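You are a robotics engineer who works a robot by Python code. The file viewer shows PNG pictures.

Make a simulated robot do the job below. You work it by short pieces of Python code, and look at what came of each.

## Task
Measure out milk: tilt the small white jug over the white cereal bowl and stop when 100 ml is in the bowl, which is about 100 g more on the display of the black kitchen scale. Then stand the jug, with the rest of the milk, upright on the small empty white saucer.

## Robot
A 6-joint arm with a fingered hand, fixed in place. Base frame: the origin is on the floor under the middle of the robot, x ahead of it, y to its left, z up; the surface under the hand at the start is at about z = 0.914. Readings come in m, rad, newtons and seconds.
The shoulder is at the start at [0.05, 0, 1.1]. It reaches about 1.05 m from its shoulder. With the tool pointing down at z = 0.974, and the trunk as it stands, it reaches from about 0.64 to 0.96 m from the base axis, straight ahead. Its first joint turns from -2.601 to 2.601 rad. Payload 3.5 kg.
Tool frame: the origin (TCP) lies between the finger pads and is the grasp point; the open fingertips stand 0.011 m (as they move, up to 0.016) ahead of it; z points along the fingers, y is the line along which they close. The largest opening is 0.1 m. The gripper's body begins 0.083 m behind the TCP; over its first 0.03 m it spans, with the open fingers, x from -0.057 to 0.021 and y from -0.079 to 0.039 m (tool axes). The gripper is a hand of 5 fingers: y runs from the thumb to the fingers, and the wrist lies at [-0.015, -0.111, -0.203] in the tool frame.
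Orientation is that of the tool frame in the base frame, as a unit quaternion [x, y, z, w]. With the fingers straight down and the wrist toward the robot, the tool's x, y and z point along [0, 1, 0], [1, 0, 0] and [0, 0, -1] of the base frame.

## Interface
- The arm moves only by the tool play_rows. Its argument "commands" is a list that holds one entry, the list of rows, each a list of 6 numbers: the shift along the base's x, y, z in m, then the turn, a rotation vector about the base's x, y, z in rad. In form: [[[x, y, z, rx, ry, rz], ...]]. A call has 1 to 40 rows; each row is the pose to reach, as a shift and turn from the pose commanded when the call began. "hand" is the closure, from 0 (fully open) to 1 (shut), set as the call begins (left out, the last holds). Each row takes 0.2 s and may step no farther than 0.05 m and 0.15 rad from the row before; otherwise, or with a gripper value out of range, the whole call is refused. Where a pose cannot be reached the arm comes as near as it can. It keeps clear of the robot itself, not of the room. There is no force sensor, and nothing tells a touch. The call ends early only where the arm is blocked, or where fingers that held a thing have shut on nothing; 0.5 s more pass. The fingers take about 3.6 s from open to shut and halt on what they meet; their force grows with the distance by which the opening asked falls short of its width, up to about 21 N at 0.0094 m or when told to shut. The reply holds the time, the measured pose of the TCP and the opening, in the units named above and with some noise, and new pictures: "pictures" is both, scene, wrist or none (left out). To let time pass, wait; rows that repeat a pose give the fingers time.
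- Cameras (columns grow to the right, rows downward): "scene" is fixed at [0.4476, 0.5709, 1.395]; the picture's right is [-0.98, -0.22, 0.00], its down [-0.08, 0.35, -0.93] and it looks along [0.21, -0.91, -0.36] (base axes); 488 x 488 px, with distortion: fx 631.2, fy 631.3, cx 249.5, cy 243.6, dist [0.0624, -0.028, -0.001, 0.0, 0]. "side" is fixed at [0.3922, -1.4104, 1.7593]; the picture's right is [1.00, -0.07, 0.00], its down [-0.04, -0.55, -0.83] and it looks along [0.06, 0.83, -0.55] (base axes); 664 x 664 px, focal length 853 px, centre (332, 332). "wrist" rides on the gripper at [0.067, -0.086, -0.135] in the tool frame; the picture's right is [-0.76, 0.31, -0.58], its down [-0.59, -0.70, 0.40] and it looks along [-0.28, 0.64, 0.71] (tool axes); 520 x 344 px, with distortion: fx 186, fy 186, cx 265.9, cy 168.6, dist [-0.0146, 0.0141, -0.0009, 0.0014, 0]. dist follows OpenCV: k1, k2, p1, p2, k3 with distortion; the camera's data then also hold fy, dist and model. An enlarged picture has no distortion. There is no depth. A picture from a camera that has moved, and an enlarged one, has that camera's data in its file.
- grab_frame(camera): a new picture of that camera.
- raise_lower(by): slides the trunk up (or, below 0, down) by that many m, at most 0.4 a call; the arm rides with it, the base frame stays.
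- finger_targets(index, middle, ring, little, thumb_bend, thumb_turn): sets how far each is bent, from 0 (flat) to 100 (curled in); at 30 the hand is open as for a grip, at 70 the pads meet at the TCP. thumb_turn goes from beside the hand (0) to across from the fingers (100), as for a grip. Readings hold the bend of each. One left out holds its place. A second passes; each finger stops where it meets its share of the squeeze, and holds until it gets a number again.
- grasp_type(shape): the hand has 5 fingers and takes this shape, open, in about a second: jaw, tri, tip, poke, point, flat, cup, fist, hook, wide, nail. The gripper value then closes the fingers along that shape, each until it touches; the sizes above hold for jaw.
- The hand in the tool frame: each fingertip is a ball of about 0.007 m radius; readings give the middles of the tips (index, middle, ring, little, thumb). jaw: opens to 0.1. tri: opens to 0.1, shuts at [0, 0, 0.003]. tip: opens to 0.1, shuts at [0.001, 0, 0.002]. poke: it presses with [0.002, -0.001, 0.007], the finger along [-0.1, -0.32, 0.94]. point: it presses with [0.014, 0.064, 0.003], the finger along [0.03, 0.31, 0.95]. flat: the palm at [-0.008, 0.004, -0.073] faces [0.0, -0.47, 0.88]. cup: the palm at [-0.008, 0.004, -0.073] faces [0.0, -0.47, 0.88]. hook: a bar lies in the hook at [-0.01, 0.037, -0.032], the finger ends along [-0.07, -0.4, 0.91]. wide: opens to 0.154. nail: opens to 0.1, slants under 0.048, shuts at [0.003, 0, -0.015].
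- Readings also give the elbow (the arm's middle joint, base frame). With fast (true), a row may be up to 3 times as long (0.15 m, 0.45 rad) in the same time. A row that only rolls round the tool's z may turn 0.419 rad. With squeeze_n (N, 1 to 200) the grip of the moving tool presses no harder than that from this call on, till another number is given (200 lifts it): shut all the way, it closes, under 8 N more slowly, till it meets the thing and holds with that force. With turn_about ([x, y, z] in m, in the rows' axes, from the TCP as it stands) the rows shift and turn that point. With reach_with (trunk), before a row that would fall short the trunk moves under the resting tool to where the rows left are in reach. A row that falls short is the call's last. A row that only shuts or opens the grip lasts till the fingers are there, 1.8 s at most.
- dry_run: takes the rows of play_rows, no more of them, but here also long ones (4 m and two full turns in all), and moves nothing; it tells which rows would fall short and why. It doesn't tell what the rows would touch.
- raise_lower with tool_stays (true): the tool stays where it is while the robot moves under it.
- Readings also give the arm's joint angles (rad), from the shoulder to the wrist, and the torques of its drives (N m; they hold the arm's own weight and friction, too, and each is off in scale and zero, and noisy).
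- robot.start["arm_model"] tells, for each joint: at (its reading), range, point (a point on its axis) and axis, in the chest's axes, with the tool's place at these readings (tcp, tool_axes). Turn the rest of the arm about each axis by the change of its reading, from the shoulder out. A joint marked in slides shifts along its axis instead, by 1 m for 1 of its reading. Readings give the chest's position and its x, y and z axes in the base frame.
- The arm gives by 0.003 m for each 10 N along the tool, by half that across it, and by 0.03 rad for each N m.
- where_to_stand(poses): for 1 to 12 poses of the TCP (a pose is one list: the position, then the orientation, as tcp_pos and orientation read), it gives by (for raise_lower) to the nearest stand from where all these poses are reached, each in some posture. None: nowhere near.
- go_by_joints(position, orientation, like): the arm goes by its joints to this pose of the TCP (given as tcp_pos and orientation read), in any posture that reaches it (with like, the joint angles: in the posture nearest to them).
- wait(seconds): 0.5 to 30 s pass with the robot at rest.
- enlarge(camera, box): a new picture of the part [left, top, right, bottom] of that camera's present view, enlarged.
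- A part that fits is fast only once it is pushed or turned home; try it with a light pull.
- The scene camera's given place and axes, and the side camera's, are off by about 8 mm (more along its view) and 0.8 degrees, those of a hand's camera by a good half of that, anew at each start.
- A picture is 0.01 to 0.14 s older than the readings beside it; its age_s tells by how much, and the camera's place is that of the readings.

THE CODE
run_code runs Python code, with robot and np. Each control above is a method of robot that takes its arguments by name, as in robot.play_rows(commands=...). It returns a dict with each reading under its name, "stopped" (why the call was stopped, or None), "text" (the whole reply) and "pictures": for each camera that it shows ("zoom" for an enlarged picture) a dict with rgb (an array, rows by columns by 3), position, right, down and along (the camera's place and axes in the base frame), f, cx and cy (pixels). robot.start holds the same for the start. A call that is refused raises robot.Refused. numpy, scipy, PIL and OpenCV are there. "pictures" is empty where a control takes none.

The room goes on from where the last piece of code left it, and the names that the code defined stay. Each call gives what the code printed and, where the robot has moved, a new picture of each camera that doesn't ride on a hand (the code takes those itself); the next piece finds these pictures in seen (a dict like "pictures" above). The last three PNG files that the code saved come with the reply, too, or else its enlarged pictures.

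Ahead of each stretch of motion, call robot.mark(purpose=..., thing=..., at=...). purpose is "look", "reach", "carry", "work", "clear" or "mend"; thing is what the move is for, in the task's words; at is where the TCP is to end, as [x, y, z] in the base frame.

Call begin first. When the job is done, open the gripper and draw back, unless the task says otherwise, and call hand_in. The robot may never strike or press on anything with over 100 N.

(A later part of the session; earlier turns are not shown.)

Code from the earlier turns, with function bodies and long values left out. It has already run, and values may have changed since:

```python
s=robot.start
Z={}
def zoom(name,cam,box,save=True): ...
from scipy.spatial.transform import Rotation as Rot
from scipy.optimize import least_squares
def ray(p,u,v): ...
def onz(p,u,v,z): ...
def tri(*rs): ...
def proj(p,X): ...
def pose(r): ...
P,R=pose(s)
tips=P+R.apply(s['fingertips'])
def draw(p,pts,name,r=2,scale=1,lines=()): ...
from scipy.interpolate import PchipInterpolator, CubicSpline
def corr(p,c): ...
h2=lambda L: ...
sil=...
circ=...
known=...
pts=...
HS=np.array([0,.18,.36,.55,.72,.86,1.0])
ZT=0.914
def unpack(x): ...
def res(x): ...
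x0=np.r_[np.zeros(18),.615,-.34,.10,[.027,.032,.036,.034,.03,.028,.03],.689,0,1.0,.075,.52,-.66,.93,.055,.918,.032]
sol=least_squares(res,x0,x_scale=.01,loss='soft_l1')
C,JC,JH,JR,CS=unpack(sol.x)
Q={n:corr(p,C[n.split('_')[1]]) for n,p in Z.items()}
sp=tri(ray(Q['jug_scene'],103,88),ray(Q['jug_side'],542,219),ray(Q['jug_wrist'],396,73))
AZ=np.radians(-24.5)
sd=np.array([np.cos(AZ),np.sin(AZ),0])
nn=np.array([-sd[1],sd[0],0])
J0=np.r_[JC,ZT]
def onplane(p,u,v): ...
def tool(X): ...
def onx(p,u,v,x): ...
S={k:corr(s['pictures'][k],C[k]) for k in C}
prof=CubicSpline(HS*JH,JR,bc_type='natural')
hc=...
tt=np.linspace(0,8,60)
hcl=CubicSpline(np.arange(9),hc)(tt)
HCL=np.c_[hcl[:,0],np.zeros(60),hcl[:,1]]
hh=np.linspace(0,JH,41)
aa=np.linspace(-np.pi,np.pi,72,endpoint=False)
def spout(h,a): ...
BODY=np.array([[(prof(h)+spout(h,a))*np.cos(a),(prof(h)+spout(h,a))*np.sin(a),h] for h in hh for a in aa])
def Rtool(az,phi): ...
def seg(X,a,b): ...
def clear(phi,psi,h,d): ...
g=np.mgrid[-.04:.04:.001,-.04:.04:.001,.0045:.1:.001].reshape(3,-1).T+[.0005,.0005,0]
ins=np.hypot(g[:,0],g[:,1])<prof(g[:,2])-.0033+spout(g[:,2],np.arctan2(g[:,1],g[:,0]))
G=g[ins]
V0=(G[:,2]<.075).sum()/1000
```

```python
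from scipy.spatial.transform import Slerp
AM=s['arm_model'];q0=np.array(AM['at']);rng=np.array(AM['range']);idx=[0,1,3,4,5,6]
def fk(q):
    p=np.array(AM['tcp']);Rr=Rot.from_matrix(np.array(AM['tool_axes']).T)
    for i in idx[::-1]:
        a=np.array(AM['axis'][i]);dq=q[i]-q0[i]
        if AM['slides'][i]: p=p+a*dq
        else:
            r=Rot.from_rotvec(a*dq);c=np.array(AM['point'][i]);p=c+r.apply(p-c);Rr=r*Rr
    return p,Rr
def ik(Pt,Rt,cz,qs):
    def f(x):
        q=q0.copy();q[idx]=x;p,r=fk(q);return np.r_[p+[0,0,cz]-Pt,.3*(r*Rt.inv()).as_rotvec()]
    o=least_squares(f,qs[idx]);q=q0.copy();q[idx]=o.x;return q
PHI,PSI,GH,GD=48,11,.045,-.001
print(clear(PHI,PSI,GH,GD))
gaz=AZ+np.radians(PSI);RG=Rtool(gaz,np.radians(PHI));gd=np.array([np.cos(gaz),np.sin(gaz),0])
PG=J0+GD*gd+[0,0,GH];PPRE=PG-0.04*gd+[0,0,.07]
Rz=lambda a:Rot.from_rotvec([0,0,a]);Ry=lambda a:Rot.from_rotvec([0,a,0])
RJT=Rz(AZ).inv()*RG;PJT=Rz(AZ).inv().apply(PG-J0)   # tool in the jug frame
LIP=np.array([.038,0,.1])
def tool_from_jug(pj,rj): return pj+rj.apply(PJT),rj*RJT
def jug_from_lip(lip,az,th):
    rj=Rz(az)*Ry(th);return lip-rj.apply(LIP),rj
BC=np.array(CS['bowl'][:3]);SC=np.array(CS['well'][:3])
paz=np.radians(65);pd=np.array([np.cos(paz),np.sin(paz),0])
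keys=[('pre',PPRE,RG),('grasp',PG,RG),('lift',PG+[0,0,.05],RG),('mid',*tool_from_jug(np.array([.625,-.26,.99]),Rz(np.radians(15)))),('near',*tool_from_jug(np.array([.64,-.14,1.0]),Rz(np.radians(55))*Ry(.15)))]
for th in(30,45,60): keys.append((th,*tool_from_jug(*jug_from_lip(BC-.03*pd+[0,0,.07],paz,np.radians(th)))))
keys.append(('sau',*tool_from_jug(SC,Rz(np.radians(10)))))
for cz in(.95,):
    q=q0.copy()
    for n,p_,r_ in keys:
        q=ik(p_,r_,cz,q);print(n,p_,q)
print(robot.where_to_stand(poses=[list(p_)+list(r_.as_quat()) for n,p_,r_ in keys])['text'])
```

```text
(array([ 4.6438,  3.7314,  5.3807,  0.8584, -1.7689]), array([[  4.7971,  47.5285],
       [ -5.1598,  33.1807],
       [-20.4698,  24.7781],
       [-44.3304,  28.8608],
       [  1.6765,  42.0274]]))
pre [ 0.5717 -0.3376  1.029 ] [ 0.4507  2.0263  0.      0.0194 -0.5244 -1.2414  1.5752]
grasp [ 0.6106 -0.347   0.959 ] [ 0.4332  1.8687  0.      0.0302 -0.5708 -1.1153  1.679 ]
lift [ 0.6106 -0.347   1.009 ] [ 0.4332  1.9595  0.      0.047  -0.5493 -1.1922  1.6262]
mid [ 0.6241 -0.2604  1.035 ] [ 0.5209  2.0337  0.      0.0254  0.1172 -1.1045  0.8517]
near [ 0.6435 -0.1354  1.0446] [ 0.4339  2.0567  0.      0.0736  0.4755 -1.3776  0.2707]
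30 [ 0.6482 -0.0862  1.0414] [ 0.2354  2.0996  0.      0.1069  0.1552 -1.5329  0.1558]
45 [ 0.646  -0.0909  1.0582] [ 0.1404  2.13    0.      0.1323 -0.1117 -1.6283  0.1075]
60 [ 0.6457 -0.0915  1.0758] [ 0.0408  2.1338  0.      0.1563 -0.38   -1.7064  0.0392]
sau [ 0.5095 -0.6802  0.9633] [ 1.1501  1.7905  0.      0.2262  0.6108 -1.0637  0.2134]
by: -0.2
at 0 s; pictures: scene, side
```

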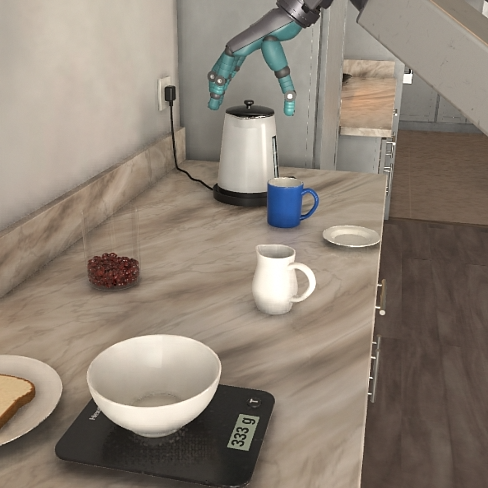

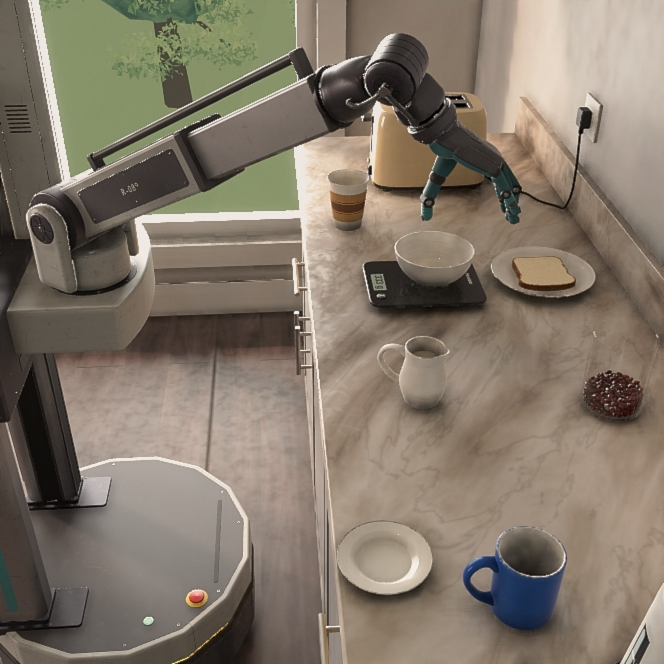

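```python
CP,CR=P.copy(),Rot.from_quat([.70711,.70711,0,0])
def mj(t): t=np.clip(t,0,1);return t**3*(10-15*t+6*t*t)
def ss(t): t=np.clip(t,0,1);return t*t*(3-2*t)
def rows(path): return [[float(v) for v in np.r_[p-CP,(r*CR.inv()).as_rotvec()]] for p,r in path]
def show(r): print({k:r[k] for k in('t','stopped','tcp_pos','opening','bend','joint angles','joint torques','chest position')});p,q=pose(r);print('err',p-CP,np.degrees((q*CR.inv()).as_rotvec()))
def play(path,quiet=False,**k):
    global CP,CR,last
    last=robot.play_rows(commands=[rows(path)],**k);CP,CR=path[-1][0].copy(),path[-1][1]
    if not quiet or last['stopped']: show(last)
    return last
def line(p1,r1,n,ease=ss):
    sl=Slerp([0,1],Rot.concatenate([CR,r1]));return [(CP+(p1-CP)*u,sl(u)) for u in ease(np.arange(1,n+1)/n)]
DT=-.18
path=line(PPRE-[0,0,DT],RG,21)
d=robot.dry_run(commands=[rows(path)]);print(d['text'])
q=q0.copy()
for p_,r_ in path[::3]+path[-1:]: q=ik(p_,r_,1.1005,q);print(q)
print(max(((path[i+1][1]*path[i][1].inv()).magnitude()) for i in range(20)))
```

```text
every row is in reach
fingertips at the last pose, as now bent (base frame): [[0.565, -0.392, 1.212], [0.554, -0.392, 1.197], [0.54, -0.388, 1.189], [0.516, -0.378, 1.195], [0.589, -0.281, 1.206]]
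[ 0.6311  2.0811  0.      0.2218  0.3624 -1.5306 -0.53  ]
[ 0.6386  2.0842  0.      0.1972  0.3431 -1.4593 -0.3844]
[ 0.6399  2.0889  0.      0.1522  0.27   -1.3354 -0.0946]
[ 0.6161  2.0923  0.      0.1013  0.1053 -1.2151  0.3162]
[ 0.5626  2.0913  0.      0.061  -0.1371 -1.1656  0.7956]
[ 0.5009  2.0854  0.      0.0399 -0.3627 -1.2048  1.2252]
[ 0.4594  2.0794  0.      0.0337 -0.4915 -1.269   1.4923]
[ 0.4507  2.0779  0.      0.0331 -0.5163 -1.2863  1.5482]
0.13626157181997875
at 0 s; pictures: scene, side
```

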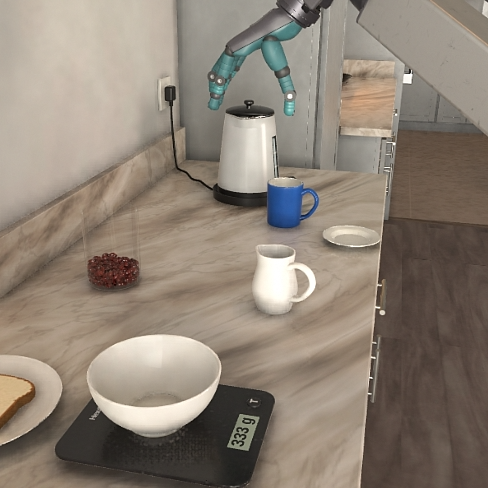

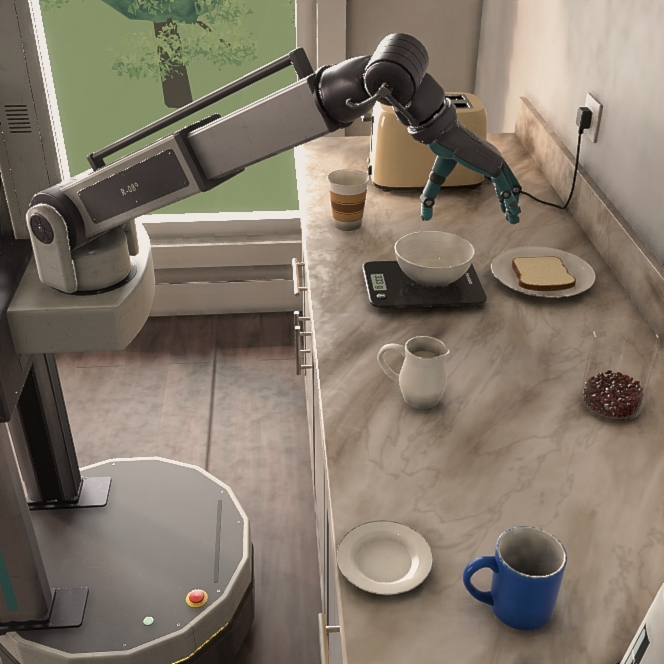

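```python
robot.mark(purpose='reach',thing='small white jug',at=[float(v) for v in PG])
r=play(path,hand=0)
assert not r['stopped'] and np.linalg.norm(pose(r)[0]-CP)<.006
last=robot.raise_lower(by=DT);CP=CP+[0,0,DT];show(last)
def jugl(pj,rj):
    L=[BODY.reshape(41,72,3)[i][list(range(72))+[0]] for i in(0,14,40)]+[HCL]
    return [pj+rj.apply(x) for x in L]
def cz(name,cam,box):
    p=zoom(name,cam,box,save=False)
    return corr(p,C[cam]) if cam!='wrist' else p
a=cz('pre_scene','scene',[210,160,370,320]);b=cz('pre_side','side',[320,260,480,420]);w=cz('pre_wrist','wrist',[110,40,380,260])
P1,R1=pose(last);t1=P1+R1.apply(last['fingertips'])
draw(a,t1,'a',r=4,scale=2,lines=jugl(J0,Rz(AZ)));draw(b,t1,'b',r=3,lines=jugl(J0,Rz(AZ)));draw(w,t1,'c',r=4,scale=2,lines=jugl(J0,Rz(AZ)))
```

```text
{'t': 5.3, 'stopped': None, 'tcp_pos': [0.5737, -0.3375, 1.2082], 'opening': 0.1, 'bend': [30.0, 30.0, 30.0, 30.0, 30.0, 98.0], 'joint angles': [0.445, 2.073, 0.0, 0.037, -0.524, -1.285, 1.555], 'joint torques': [-1.94, 10.82, 0.75, 19.02, -0.58, 0.72, 0.01], 'chest position': [-0.0004, 0.0005, 1.1005]}
err [ 0.002   0.0001 -0.0008] [-0.0435 -0.0119 -0.1715]
{'t': 8.0, 'stopped': None, 'tcp_pos': [0.5736, -0.3377, 1.0284], 'opening': 0.1, 'bend': [30.0, 30.0, 30.0, 30.0, 30.0, 98.0], 'joint angles': [0.445, 2.07, 0.0, 0.035, -0.524, -1.283, 1.557], 'joint torques': [-2.37, 11.11, 0.39, 19.13, -0.62, 0.76, 0.13], 'chest position': [-0.0008, 0.001, 0.922]}
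err [ 0.0019 -0.0001 -0.0006] [ 0.1035 -0.0293 -0.2369]
at 8 s; pictures: scene, side, a.png, b.png, c.png
```

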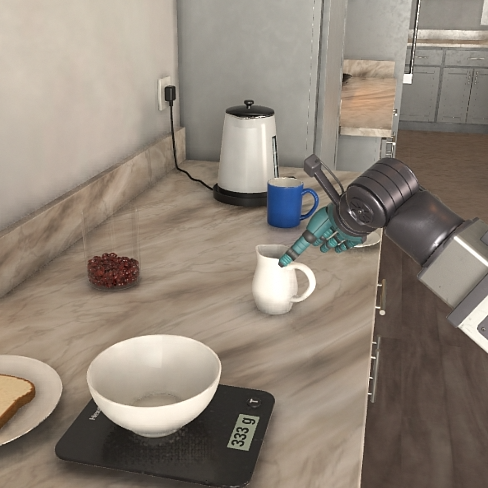

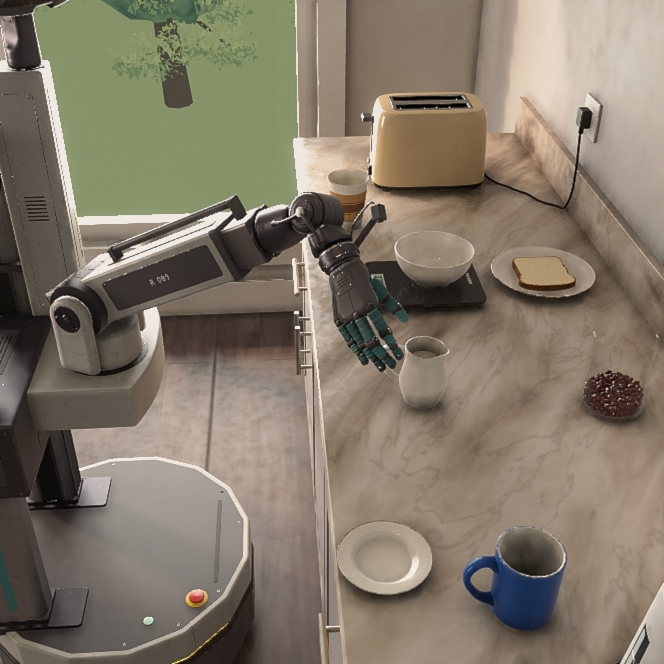

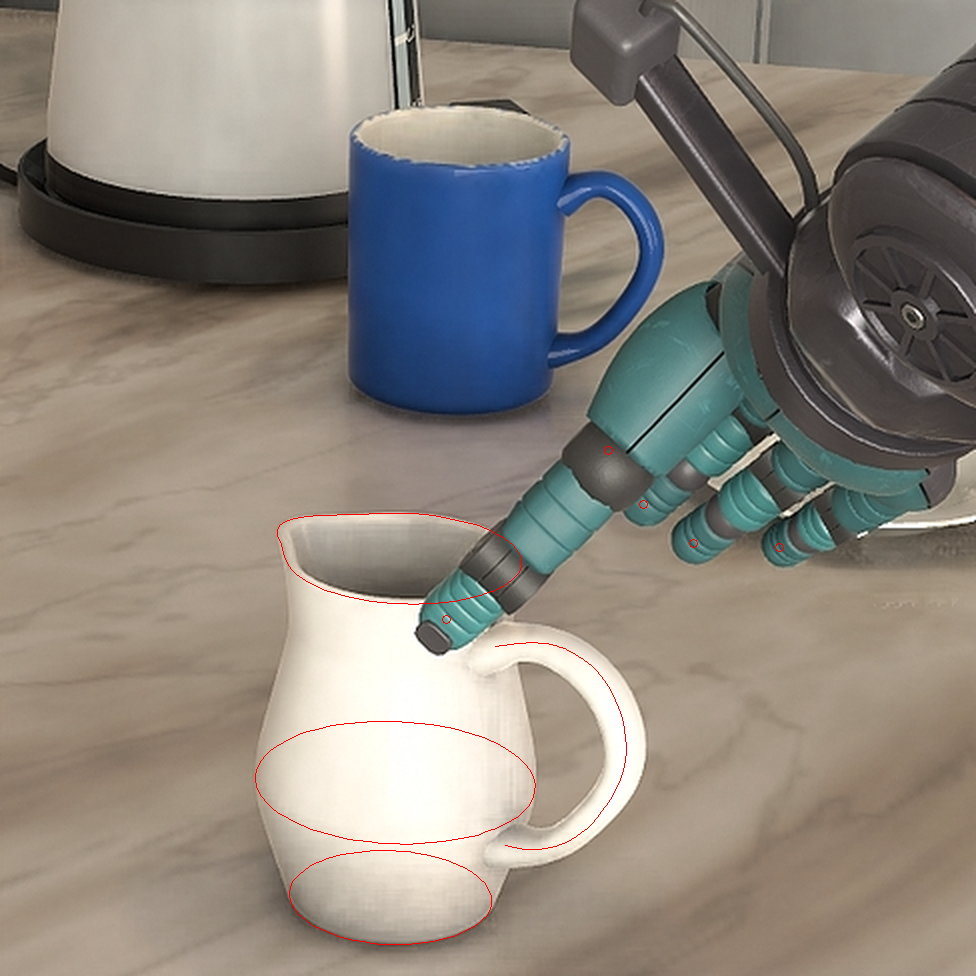

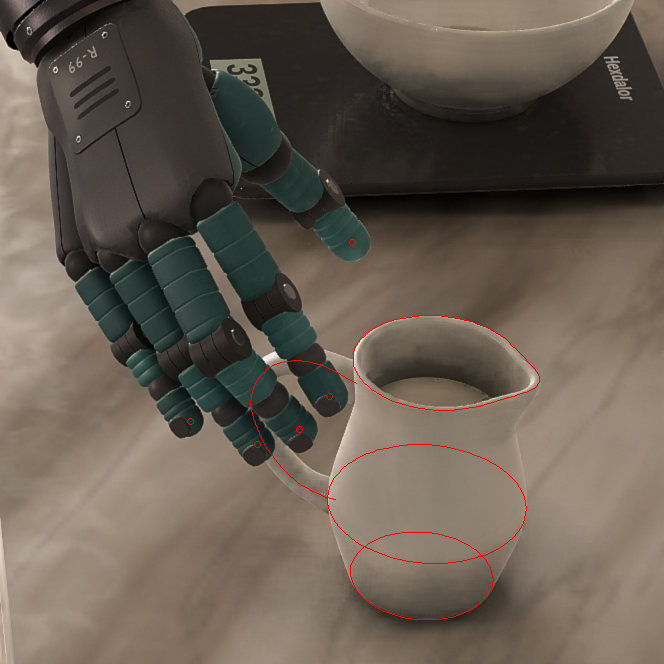

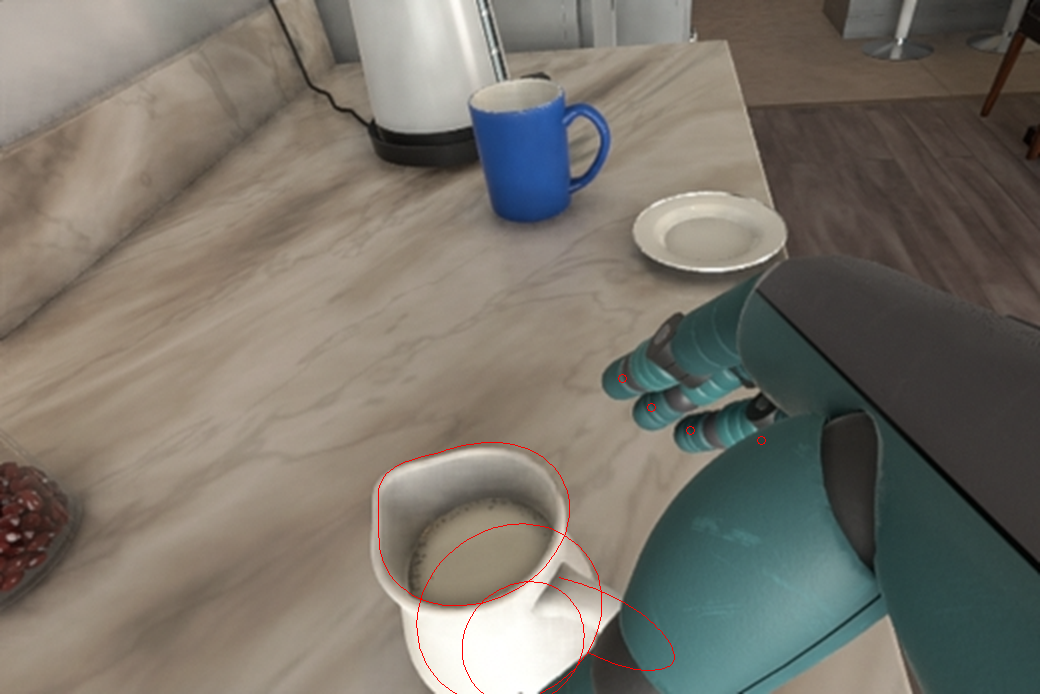

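```python
ok=True
for u in np.linspace(0,1,9):
    c=clear(PHI,PSI,GH+.07*u,GD-.04*u)[0];print(round(u,2),c.round(1));ok&=c[:3].min()>2
assert ok
r=play(line(PG,RG,9))
def look3(pj,rj,bs=[210,180,370,340],bd=[340,270,500,430],bw=[110,60,380,280]):
    a=cz('n_scene','scene',bs);b=cz('n_side','side',bd);w=cz('n_wrist','wrist',bw)
    P1,R1=pose(last);t1=P1+R1.apply(last['fingertips']);L=jugl(pj,rj)
    draw(a,t1,'a',r=4,scale=2,lines=L);draw(b,t1,'b',r=3,lines=L);draw(w,t1,'c',r=4,scale=2,lines=L)
    return a,b,w
V_open=look3(J0,Rz(AZ));r_open=last
```

```text
0.0 [ 4.6  3.7  5.4  0.9 -1.8]
0.12 [13.3  7.3  9.   3.8  1.2]
0.25 [22.  12.9 12.6  6.2  4.1]
0.38 [30.6 20.1 15.4  8.8  6.4]
0.5 [39.3 28.2 17.3 14.7  8.1]
0.62 [48.  36.8 19.9 22.5 10.4]
0.75 [56.6 45.9 24.9 31.2 16. ]
0.88 [65.3 55.1 31.6 40.4 23.7]
1.0 [74.  64.6 39.4 49.8 32.2]
{'t': 10.1, 'stopped': None, 'tcp_pos': [0.6132, -0.3468, 0.9593], 'opening': 0.1, 'bend': [30.0, 30.0, 30.0, 30.0, 30.0, 98.0], 'joint angles': [0.428, 1.916, 0.0, 0.042, -0.565, -1.157, 1.656], 'joint torques': [-2.03, 12.24, 0.58, 13.85, -0.56, 0.63, 0.07], 'chest position': [-0.0007, 0.001, 0.922]}
err [0.0026 0.0002 0.0003] [-0.0435 -0.0119 -0.1715]
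at 10 s; pictures: scene, side, a.png, b.png, c.png
```

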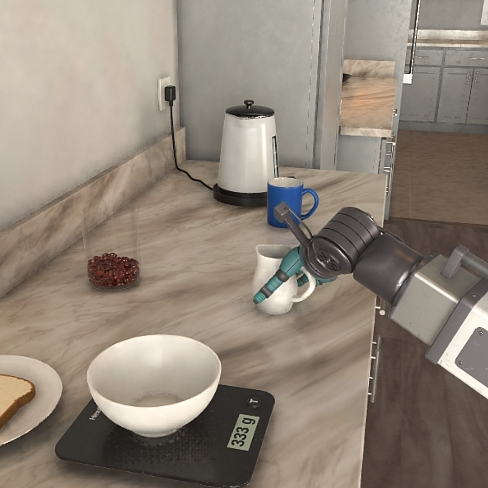

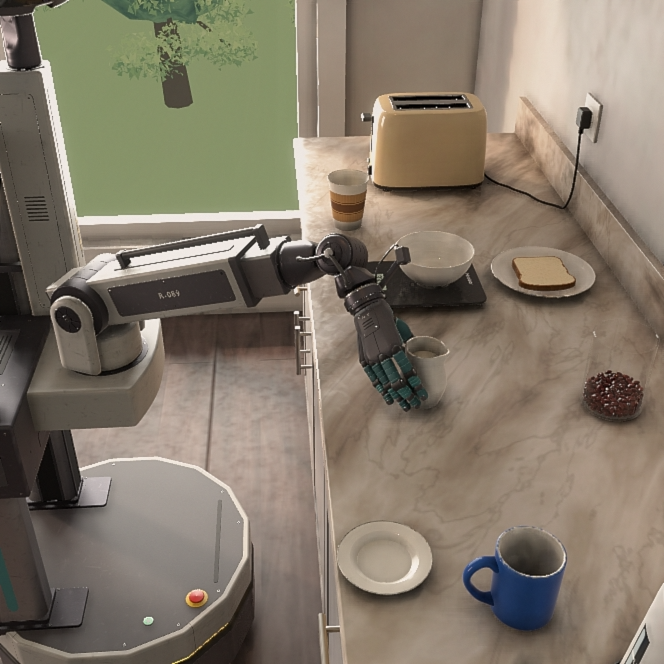

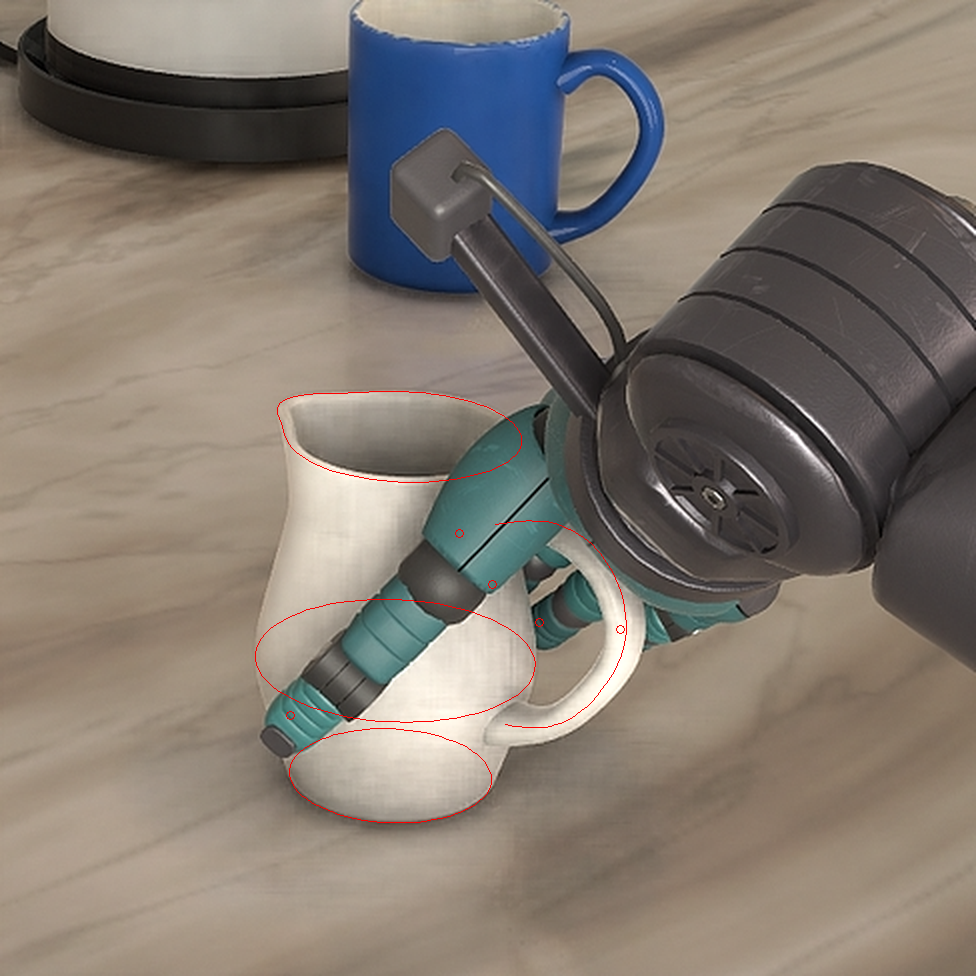

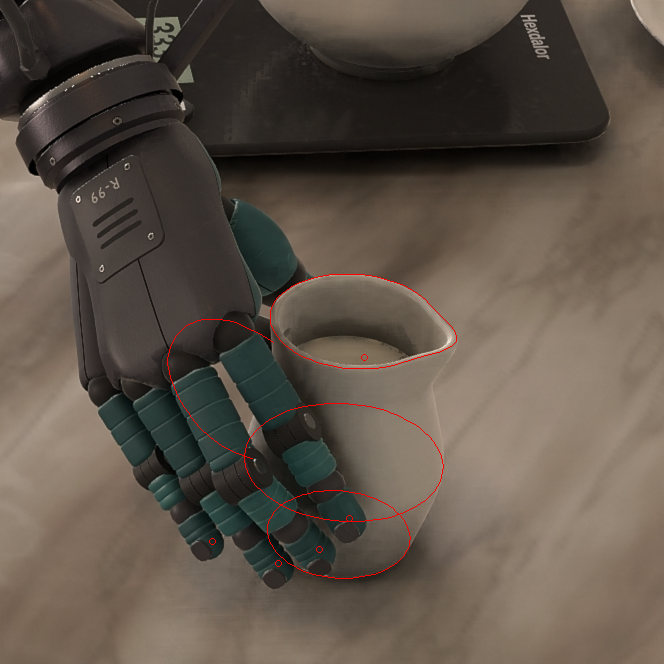

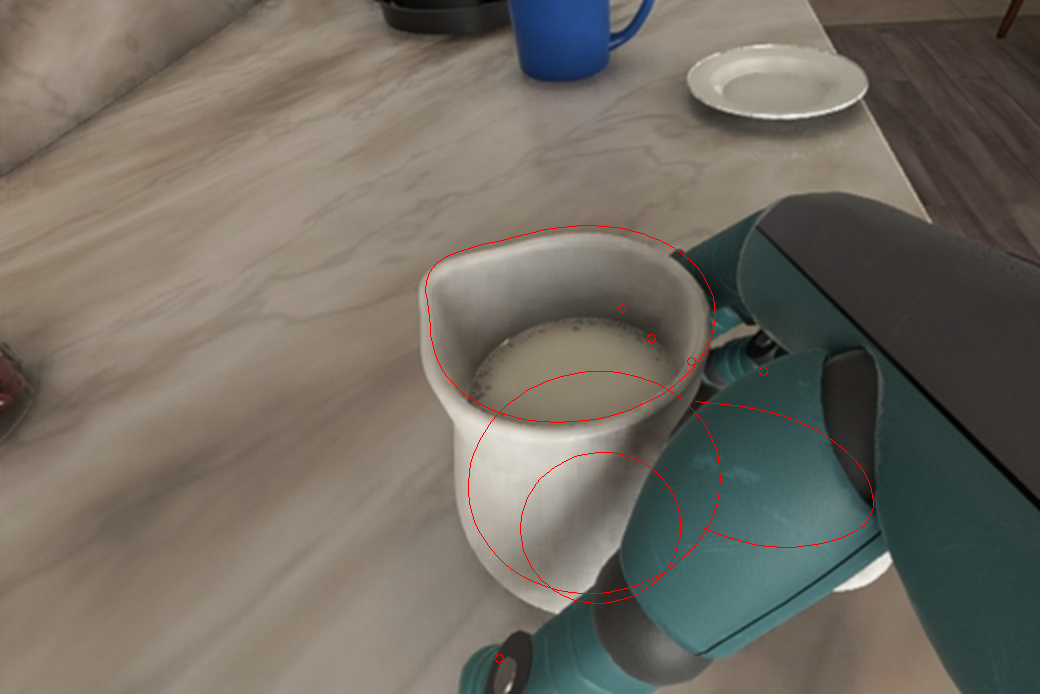

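```python
CP=CP+np.array([.0021,0,-.0003])  # book-keeping: measured offset of my record of the commanded pose
r=play([(CP,CR)]*3,hand=.43);print(r['fingertips'])
V_shut=look3(J0,Rz(AZ));r_shut=last
```

```text
{'t': 11.7, 'stopped': None, 'tcp_pos': [0.6131, -0.3471, 0.9602], 'opening': 0.0666, 'bend': [43.0, 44.0, 48.0, 49.0, 43.0, 99.0], 'joint angles': [0.429, 1.918, 0.0, 0.042, -0.56, -1.159, 1.655], 'joint torques': [-2.66, 11.73, 0.3, 13.79, -0.22, 0.6, -0.19], 'chest position': [-0.0009, 0.0009, 0.922]}
err [ 0.0004 -0.0001  0.0015] [ 0.1156 -0.1384  0.0211]
[[0.0055, 0.0394, 0.0032], [-0.0121, 0.0403, 0.0043], [-0.027, 0.0357, 0.0014], [-0.0419, 0.0373, -0.0146], [0.0005, -0.0416, 0.0034]]
at 12 s; pictures: scene, side, a.png, b.png, c.png
```

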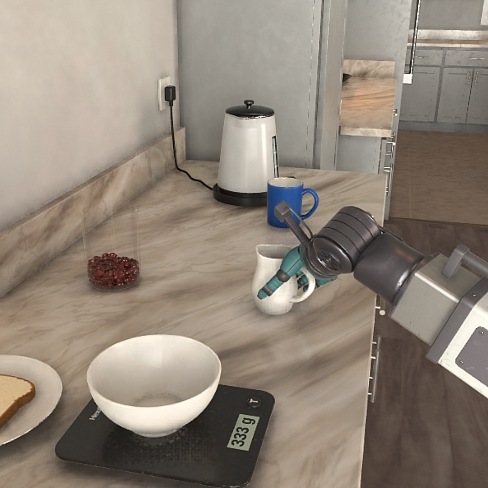

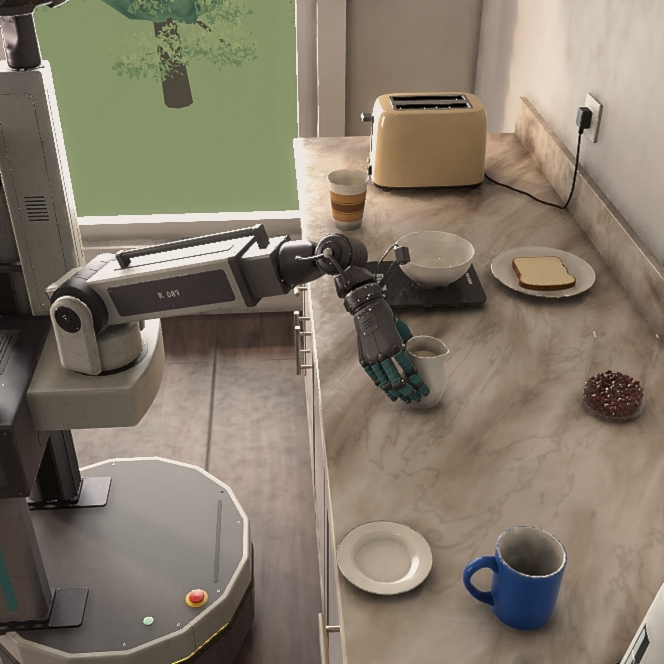

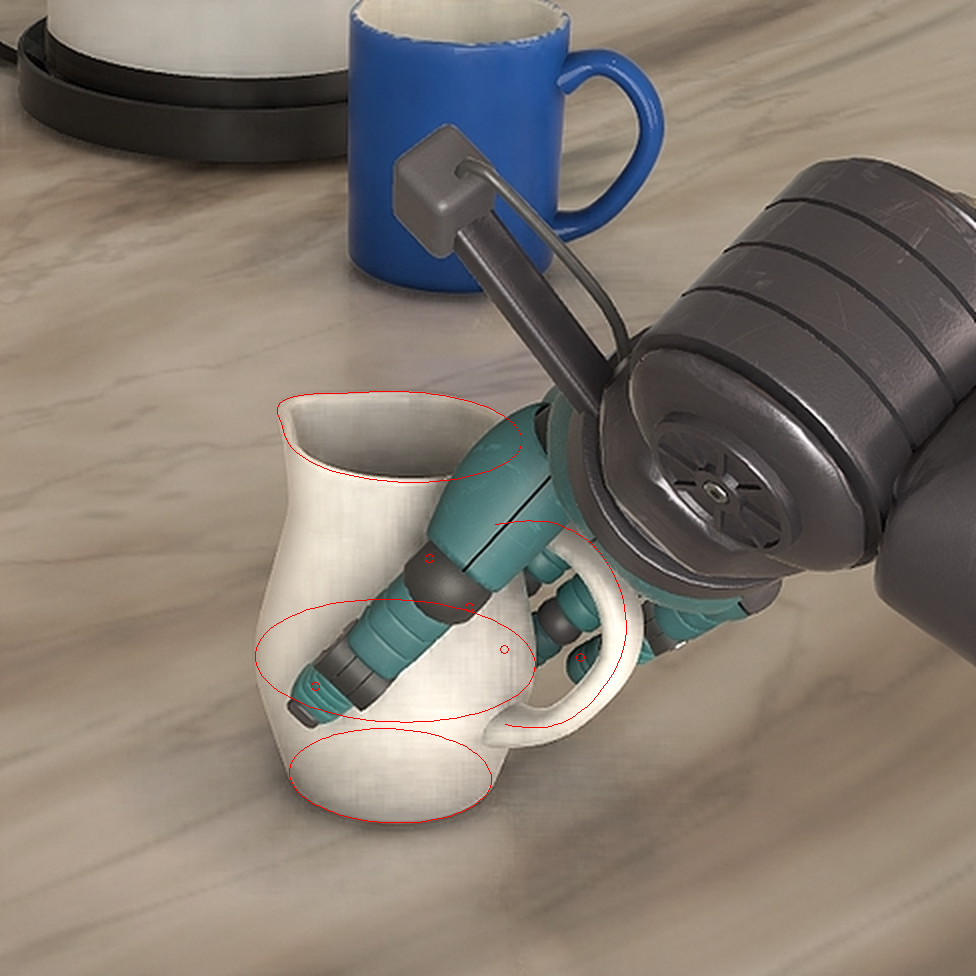

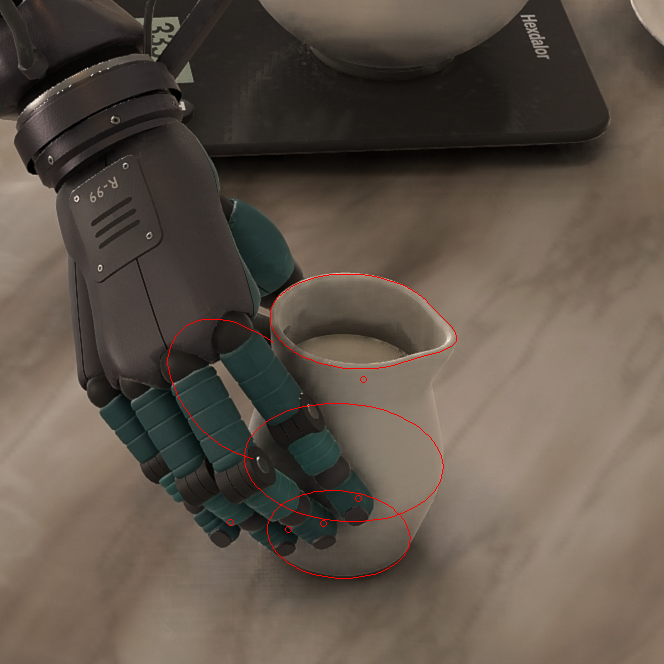

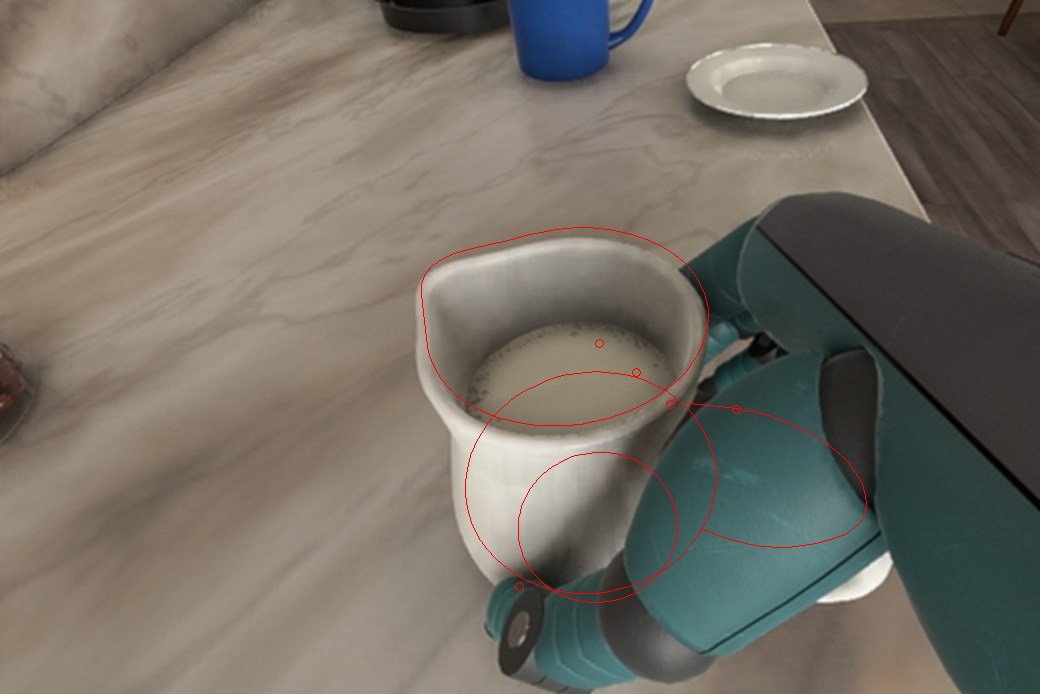

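```python
P1,R1=pose(r_shut);J1=J0+[.001,.0012,0]
RJT=Rz(AZ).inv()*R1;PJT=Rz(AZ).inv().apply(P1-J1);print(PJT)
pp,_=tool_from_jug(*jug_from_lip(BC-.03*pd+[0,0,.075],paz,np.radians(28)))
robot.mark(purpose='carry',thing='small white jug',at=[float(v) for v in pp])
r=play(line(CP+[0,0,.04],CR,6),hand=.46);print(r['fingertips'])
def jugpose(r=None):
    p,q=pose(r or last);rj=q*RJT.inv();return p-rj.apply(PJT),rj
V_lift=look3(*jugpose(),bs=[210,160,370,320],bd=[340,250,500,410]);r_lift=last
```

```text
[ 0.0009 -0.0008  0.0462]
{'t': 13.2, 'stopped': None, 'tcp_pos': [0.6138, -0.3457, 0.9983], 'opening': 0.0628, 'bend': [44.0, 44.0, 49.0, 49.0, 45.0, 100.0], 'joint angles': [0.428, 1.986, 0.0, 0.056, -0.55, -1.218, 1.616], 'joint torques': [-1.62, 13.9, 0.51, 18.09, -0.77, 1.11, 0.2], 'chest position': [-0.0005, 0.0009, 0.922]}
err [ 0.0011  0.0013 -0.0004] [-0.0435 -0.0119 -0.1715]
[[0.0061, 0.0385, 0.0044], [-0.0108, 0.0402, 0.0036], [-0.0276, 0.0344, 0.0011], [-0.042, 0.0358, -0.0138], [-0.0007, -0.0416, 0.0036]]
at 13 s; pictures: scene, side, a.png, b.png, c.png
```

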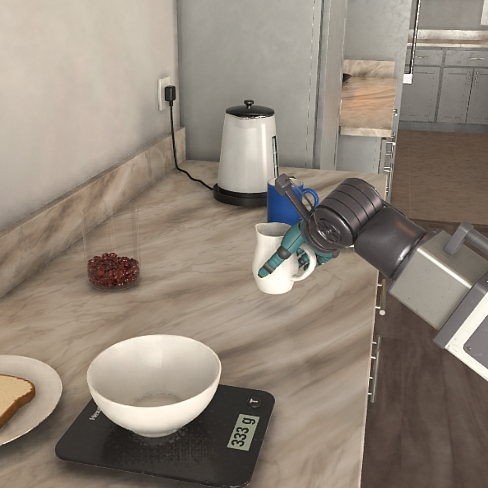

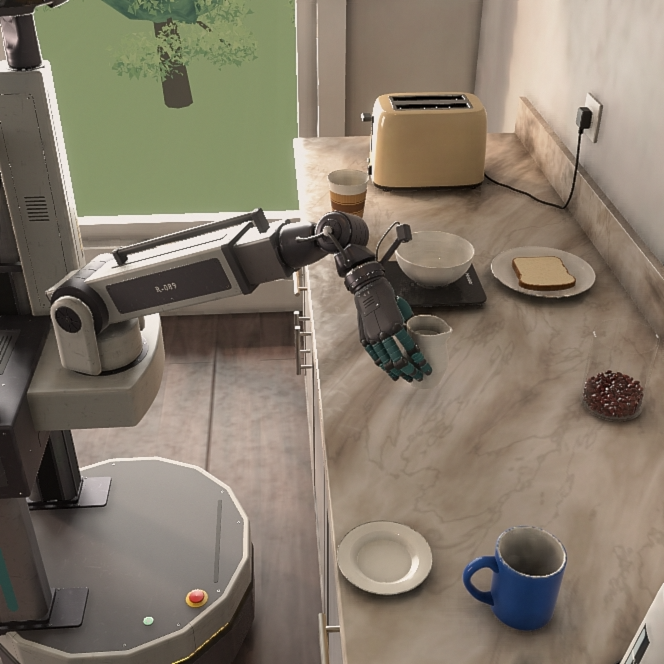

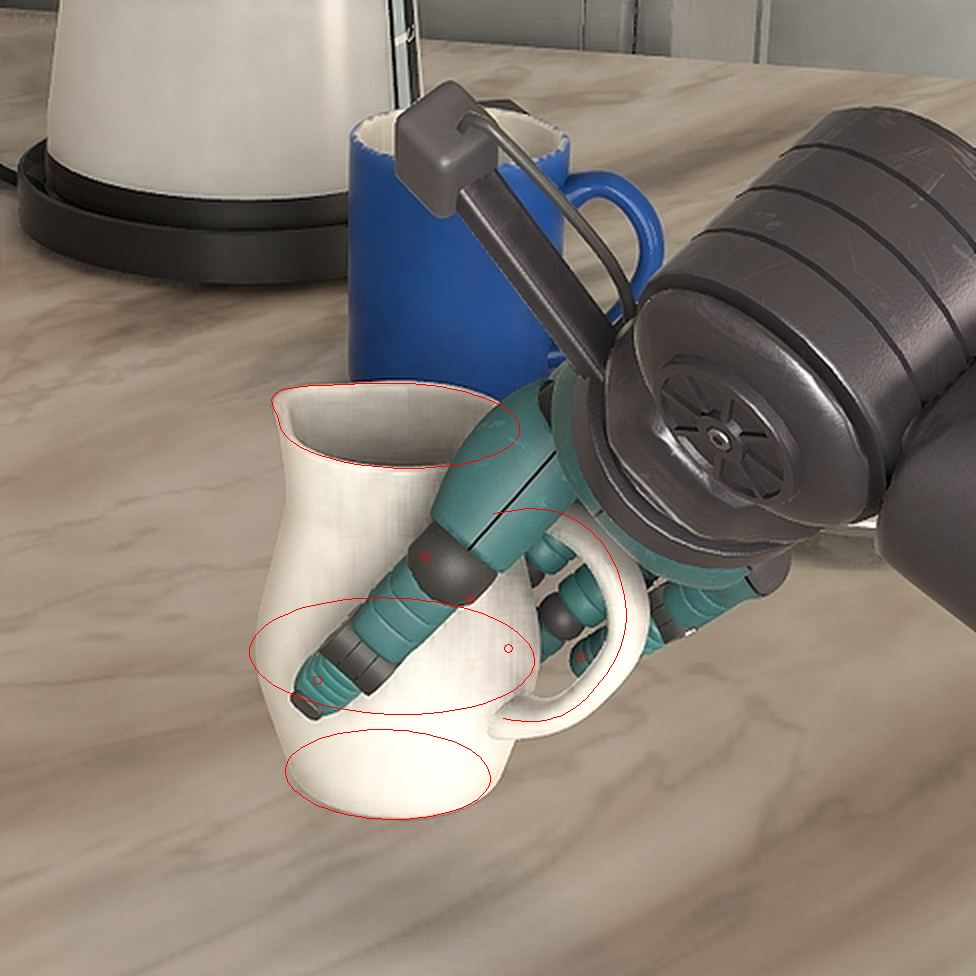

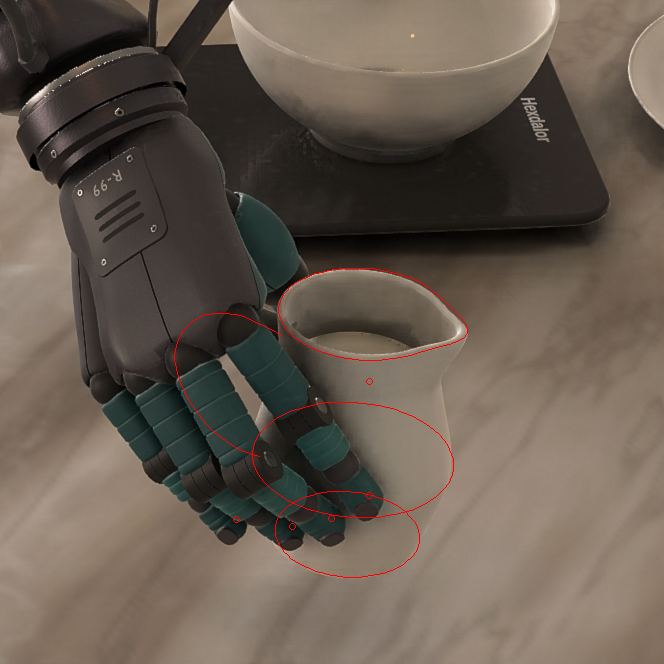

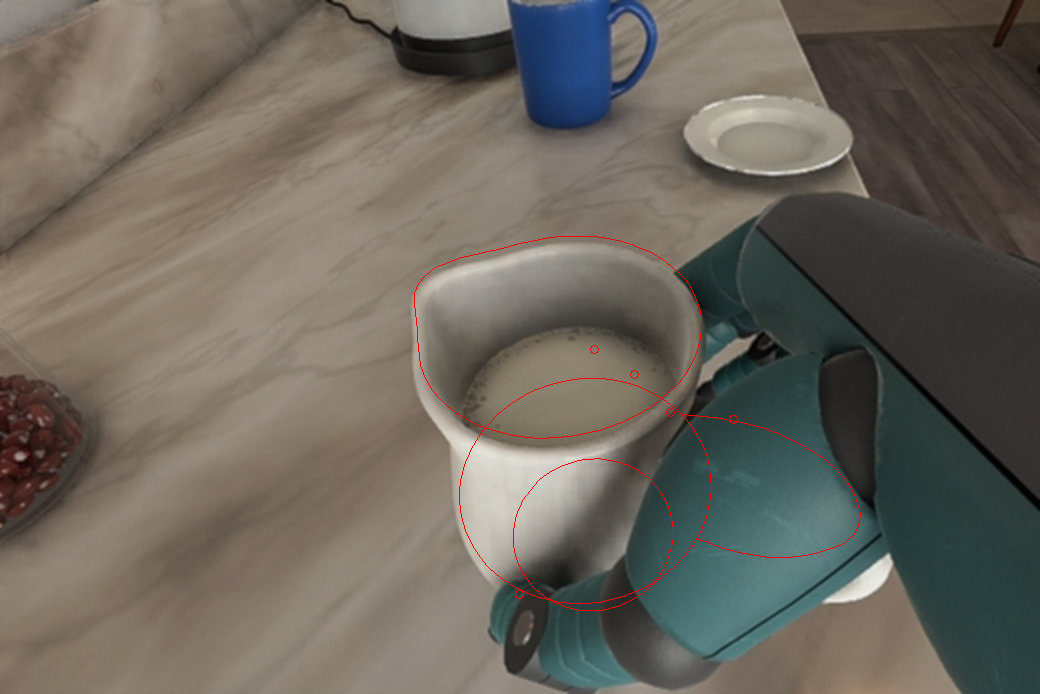

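```python
BR=CS['bowl'][3]
tipsJ=PJT+RJT.apply(last['fingertips'])
def bowl_clear(pj,rj):
    X=pj+rj.apply(np.r_[BODY,tipsJ]);rad=np.r_[np.zeros(len(BODY)),np.full(5,.009)]
    rr=np.hypot(*(X[:,:2]-BC[:2]).T);dz=X[:,2]-BC[2]
    d=np.where(dz>0,np.hypot(rr-BR+.002,dz+.001)-.002,np.abs(rr-BR))-rad
    return d.min()
def lip_a(th): return np.interp(th,[0,20,34,60],[.04,.034,.029,.026])
def need(th,cl=.012):
    for h in np.arange(.13,.01,-.001):
        if bowl_clear(*jug_from_lip(BC-lip_a(th)*pd+[0,0,h],paz,np.radians(th)))<cl: return h+.001
TH=np.arange(10,76,5);HN=np.array([need(t) for t in TH]);print(np.c_[TH,HN].T)
hfit=np.poly1d(np.polyfit(TH,HN,3));print(hfit(TH))
def pour_jug(th): return jug_from_lip(BC-lip_a(th)*pd+[0,0,hfit(th)],paz,np.radians(th))
def pour_pose(th): return tool_from_jug(*pour_jug(th))
rj0=CR*RJT.inv();pj0=CP-rj0.apply(PJT);pe,re=pour_pose(20)
n=26;path=[]
for i in range(1,n+1):
    t=i/n;u=mj(t)
    rj=Rz(AZ+(paz-AZ)*mj(t/.95))*Ry(np.radians(20)*ss((t-.5)/.5))
    p=CP+(pe-CP)*u;p[2]=CP[2]+(pe[2]-CP[2])*ss(t/.6)
    path.append((p,rj*RJT))
q=np.array(last['joint angles'])
for p_,r_ in path[1::3]:
    q=ik(p_,r_,.922,q);rj=r_*RJT.inv();print(p_,q,round(bowl_clear(p_-rj.apply(PJT),rj),3))
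print(robot.dry_run(commands=[rows(path+[pour_pose(t) for t in range(25,71,5)])])['text'])
```

```text
[[10.    15.    20.    25.    30.    35.    40.    45.    50.    55.    60.    65.    70.    75.   ]
 [ 0.109  0.107  0.103  0.095  0.086  0.078  0.07   0.062  0.055  0.049  0.043  0.037  0.031  0.025]]
[0.111  0.1062 0.1004 0.0938 0.0866 0.079  0.0712 0.0634 0.0557 0.0484 0.0416 0.0356 0.0305 0.0265]
[ 0.6128 -0.3459  1.0016] [ 0.4327  1.9945  0.      0.0558 -0.5354 -1.2182  1.6026] 0.224
[ 0.6147 -0.3332  1.0141] [ 0.4376  2.0234  0.      0.0522 -0.4644 -1.2041  1.5105] 0.212
[ 0.6192 -0.3012  1.0316] [ 0.4529  2.0693  0.      0.0435 -0.2766 -1.1729  1.2888] 0.183
[ 0.6262 -0.2524  1.0488] [ 0.4776  2.11    0.      0.0409  0.0194 -1.1749  0.9652] 0.145
[ 0.6343 -0.1959  1.0602] [ 0.4886  2.1238  0.      0.0529  0.3216 -1.2456  0.6392] 0.096
[ 0.6418 -0.1433  1.0621] [ 0.4495  2.1232  0.      0.0791  0.4685 -1.3737  0.398 ] 0.05
[ 0.6472 -0.105   1.0621] [ 0.3795  2.1312  0.      0.1037  0.4609 -1.478   0.258 ] 0.02
[ 0.6499 -0.0862  1.0621] [ 0.3187  2.1441  0.      0.1169  0.382  -1.5305  0.2061] 0.011
[ 0.6504 -0.0828  1.0621] [ 0.2955  2.1505  0.      0.1207  0.3327 -1.5458  0.2013] 0.01
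every row is in reach
fingertips at the last pose, as now bent (base frame): [[0.685, -0.094, 1.033], [0.682, -0.109, 1.041], [0.673, -0.12, 1.052], [0.676, -0.127, 1.071], [0.61, -0.072, 1.051]]
at 13 s; pictures: scene, side
```

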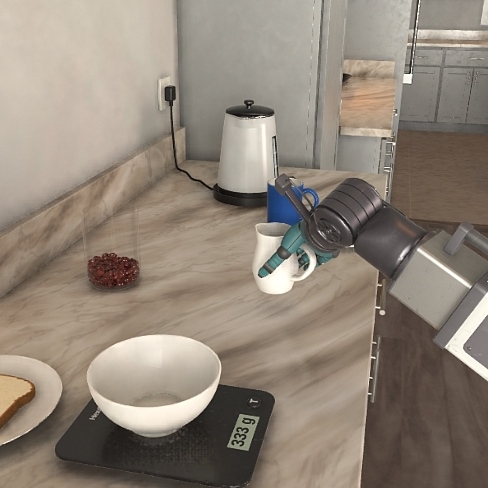

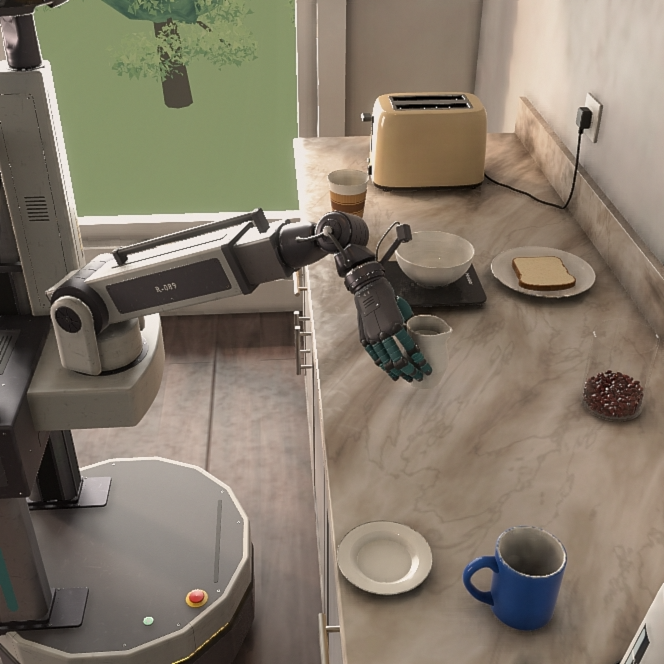

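```python
r=play(path)
def lookpour(lines=True):
    a=cz('n_scene','scene',[60,220,310,470]);b=cz('n_side','side',[350,150,510,310]);w=cz('n_wrist','wrist',[60,20,380,300])
    ring=BC+BR*np.c_[np.cos(aa),np.sin(aa),0*aa]
    L=(jugl(*jugpose())+[ring]) if lines else []
    draw(a,[],'a',scale=2,lines=L);draw(b,[],'b',lines=L);draw(w,[],'c',scale=2,lines=L)
    return a,b,w
V_p0=lookpour()
```

```text
{'t': 19.3, 'stopped': None, 'tcp_pos': [0.6497, -0.0814, 1.0618], 'opening': 0.0612, 'bend': [44.0, 44.0, 49.0, 51.0, 46.0, 100.0], 'joint angles': [0.297, 2.149, 0.0, 0.12, 0.337, -1.543, 0.202], 'joint torques': [-1.73, 14.48, 0.02, 25.13, 0.58, 0.98, 0.16], 'chest position': [-0.0003, 0.0012, 0.922]}
err [-0.0007  0.0014 -0.0003] [ 0.404  -0.1623 -0.0881]
at 20 s; pictures: scene, side, a.png, b.png, c.png
```

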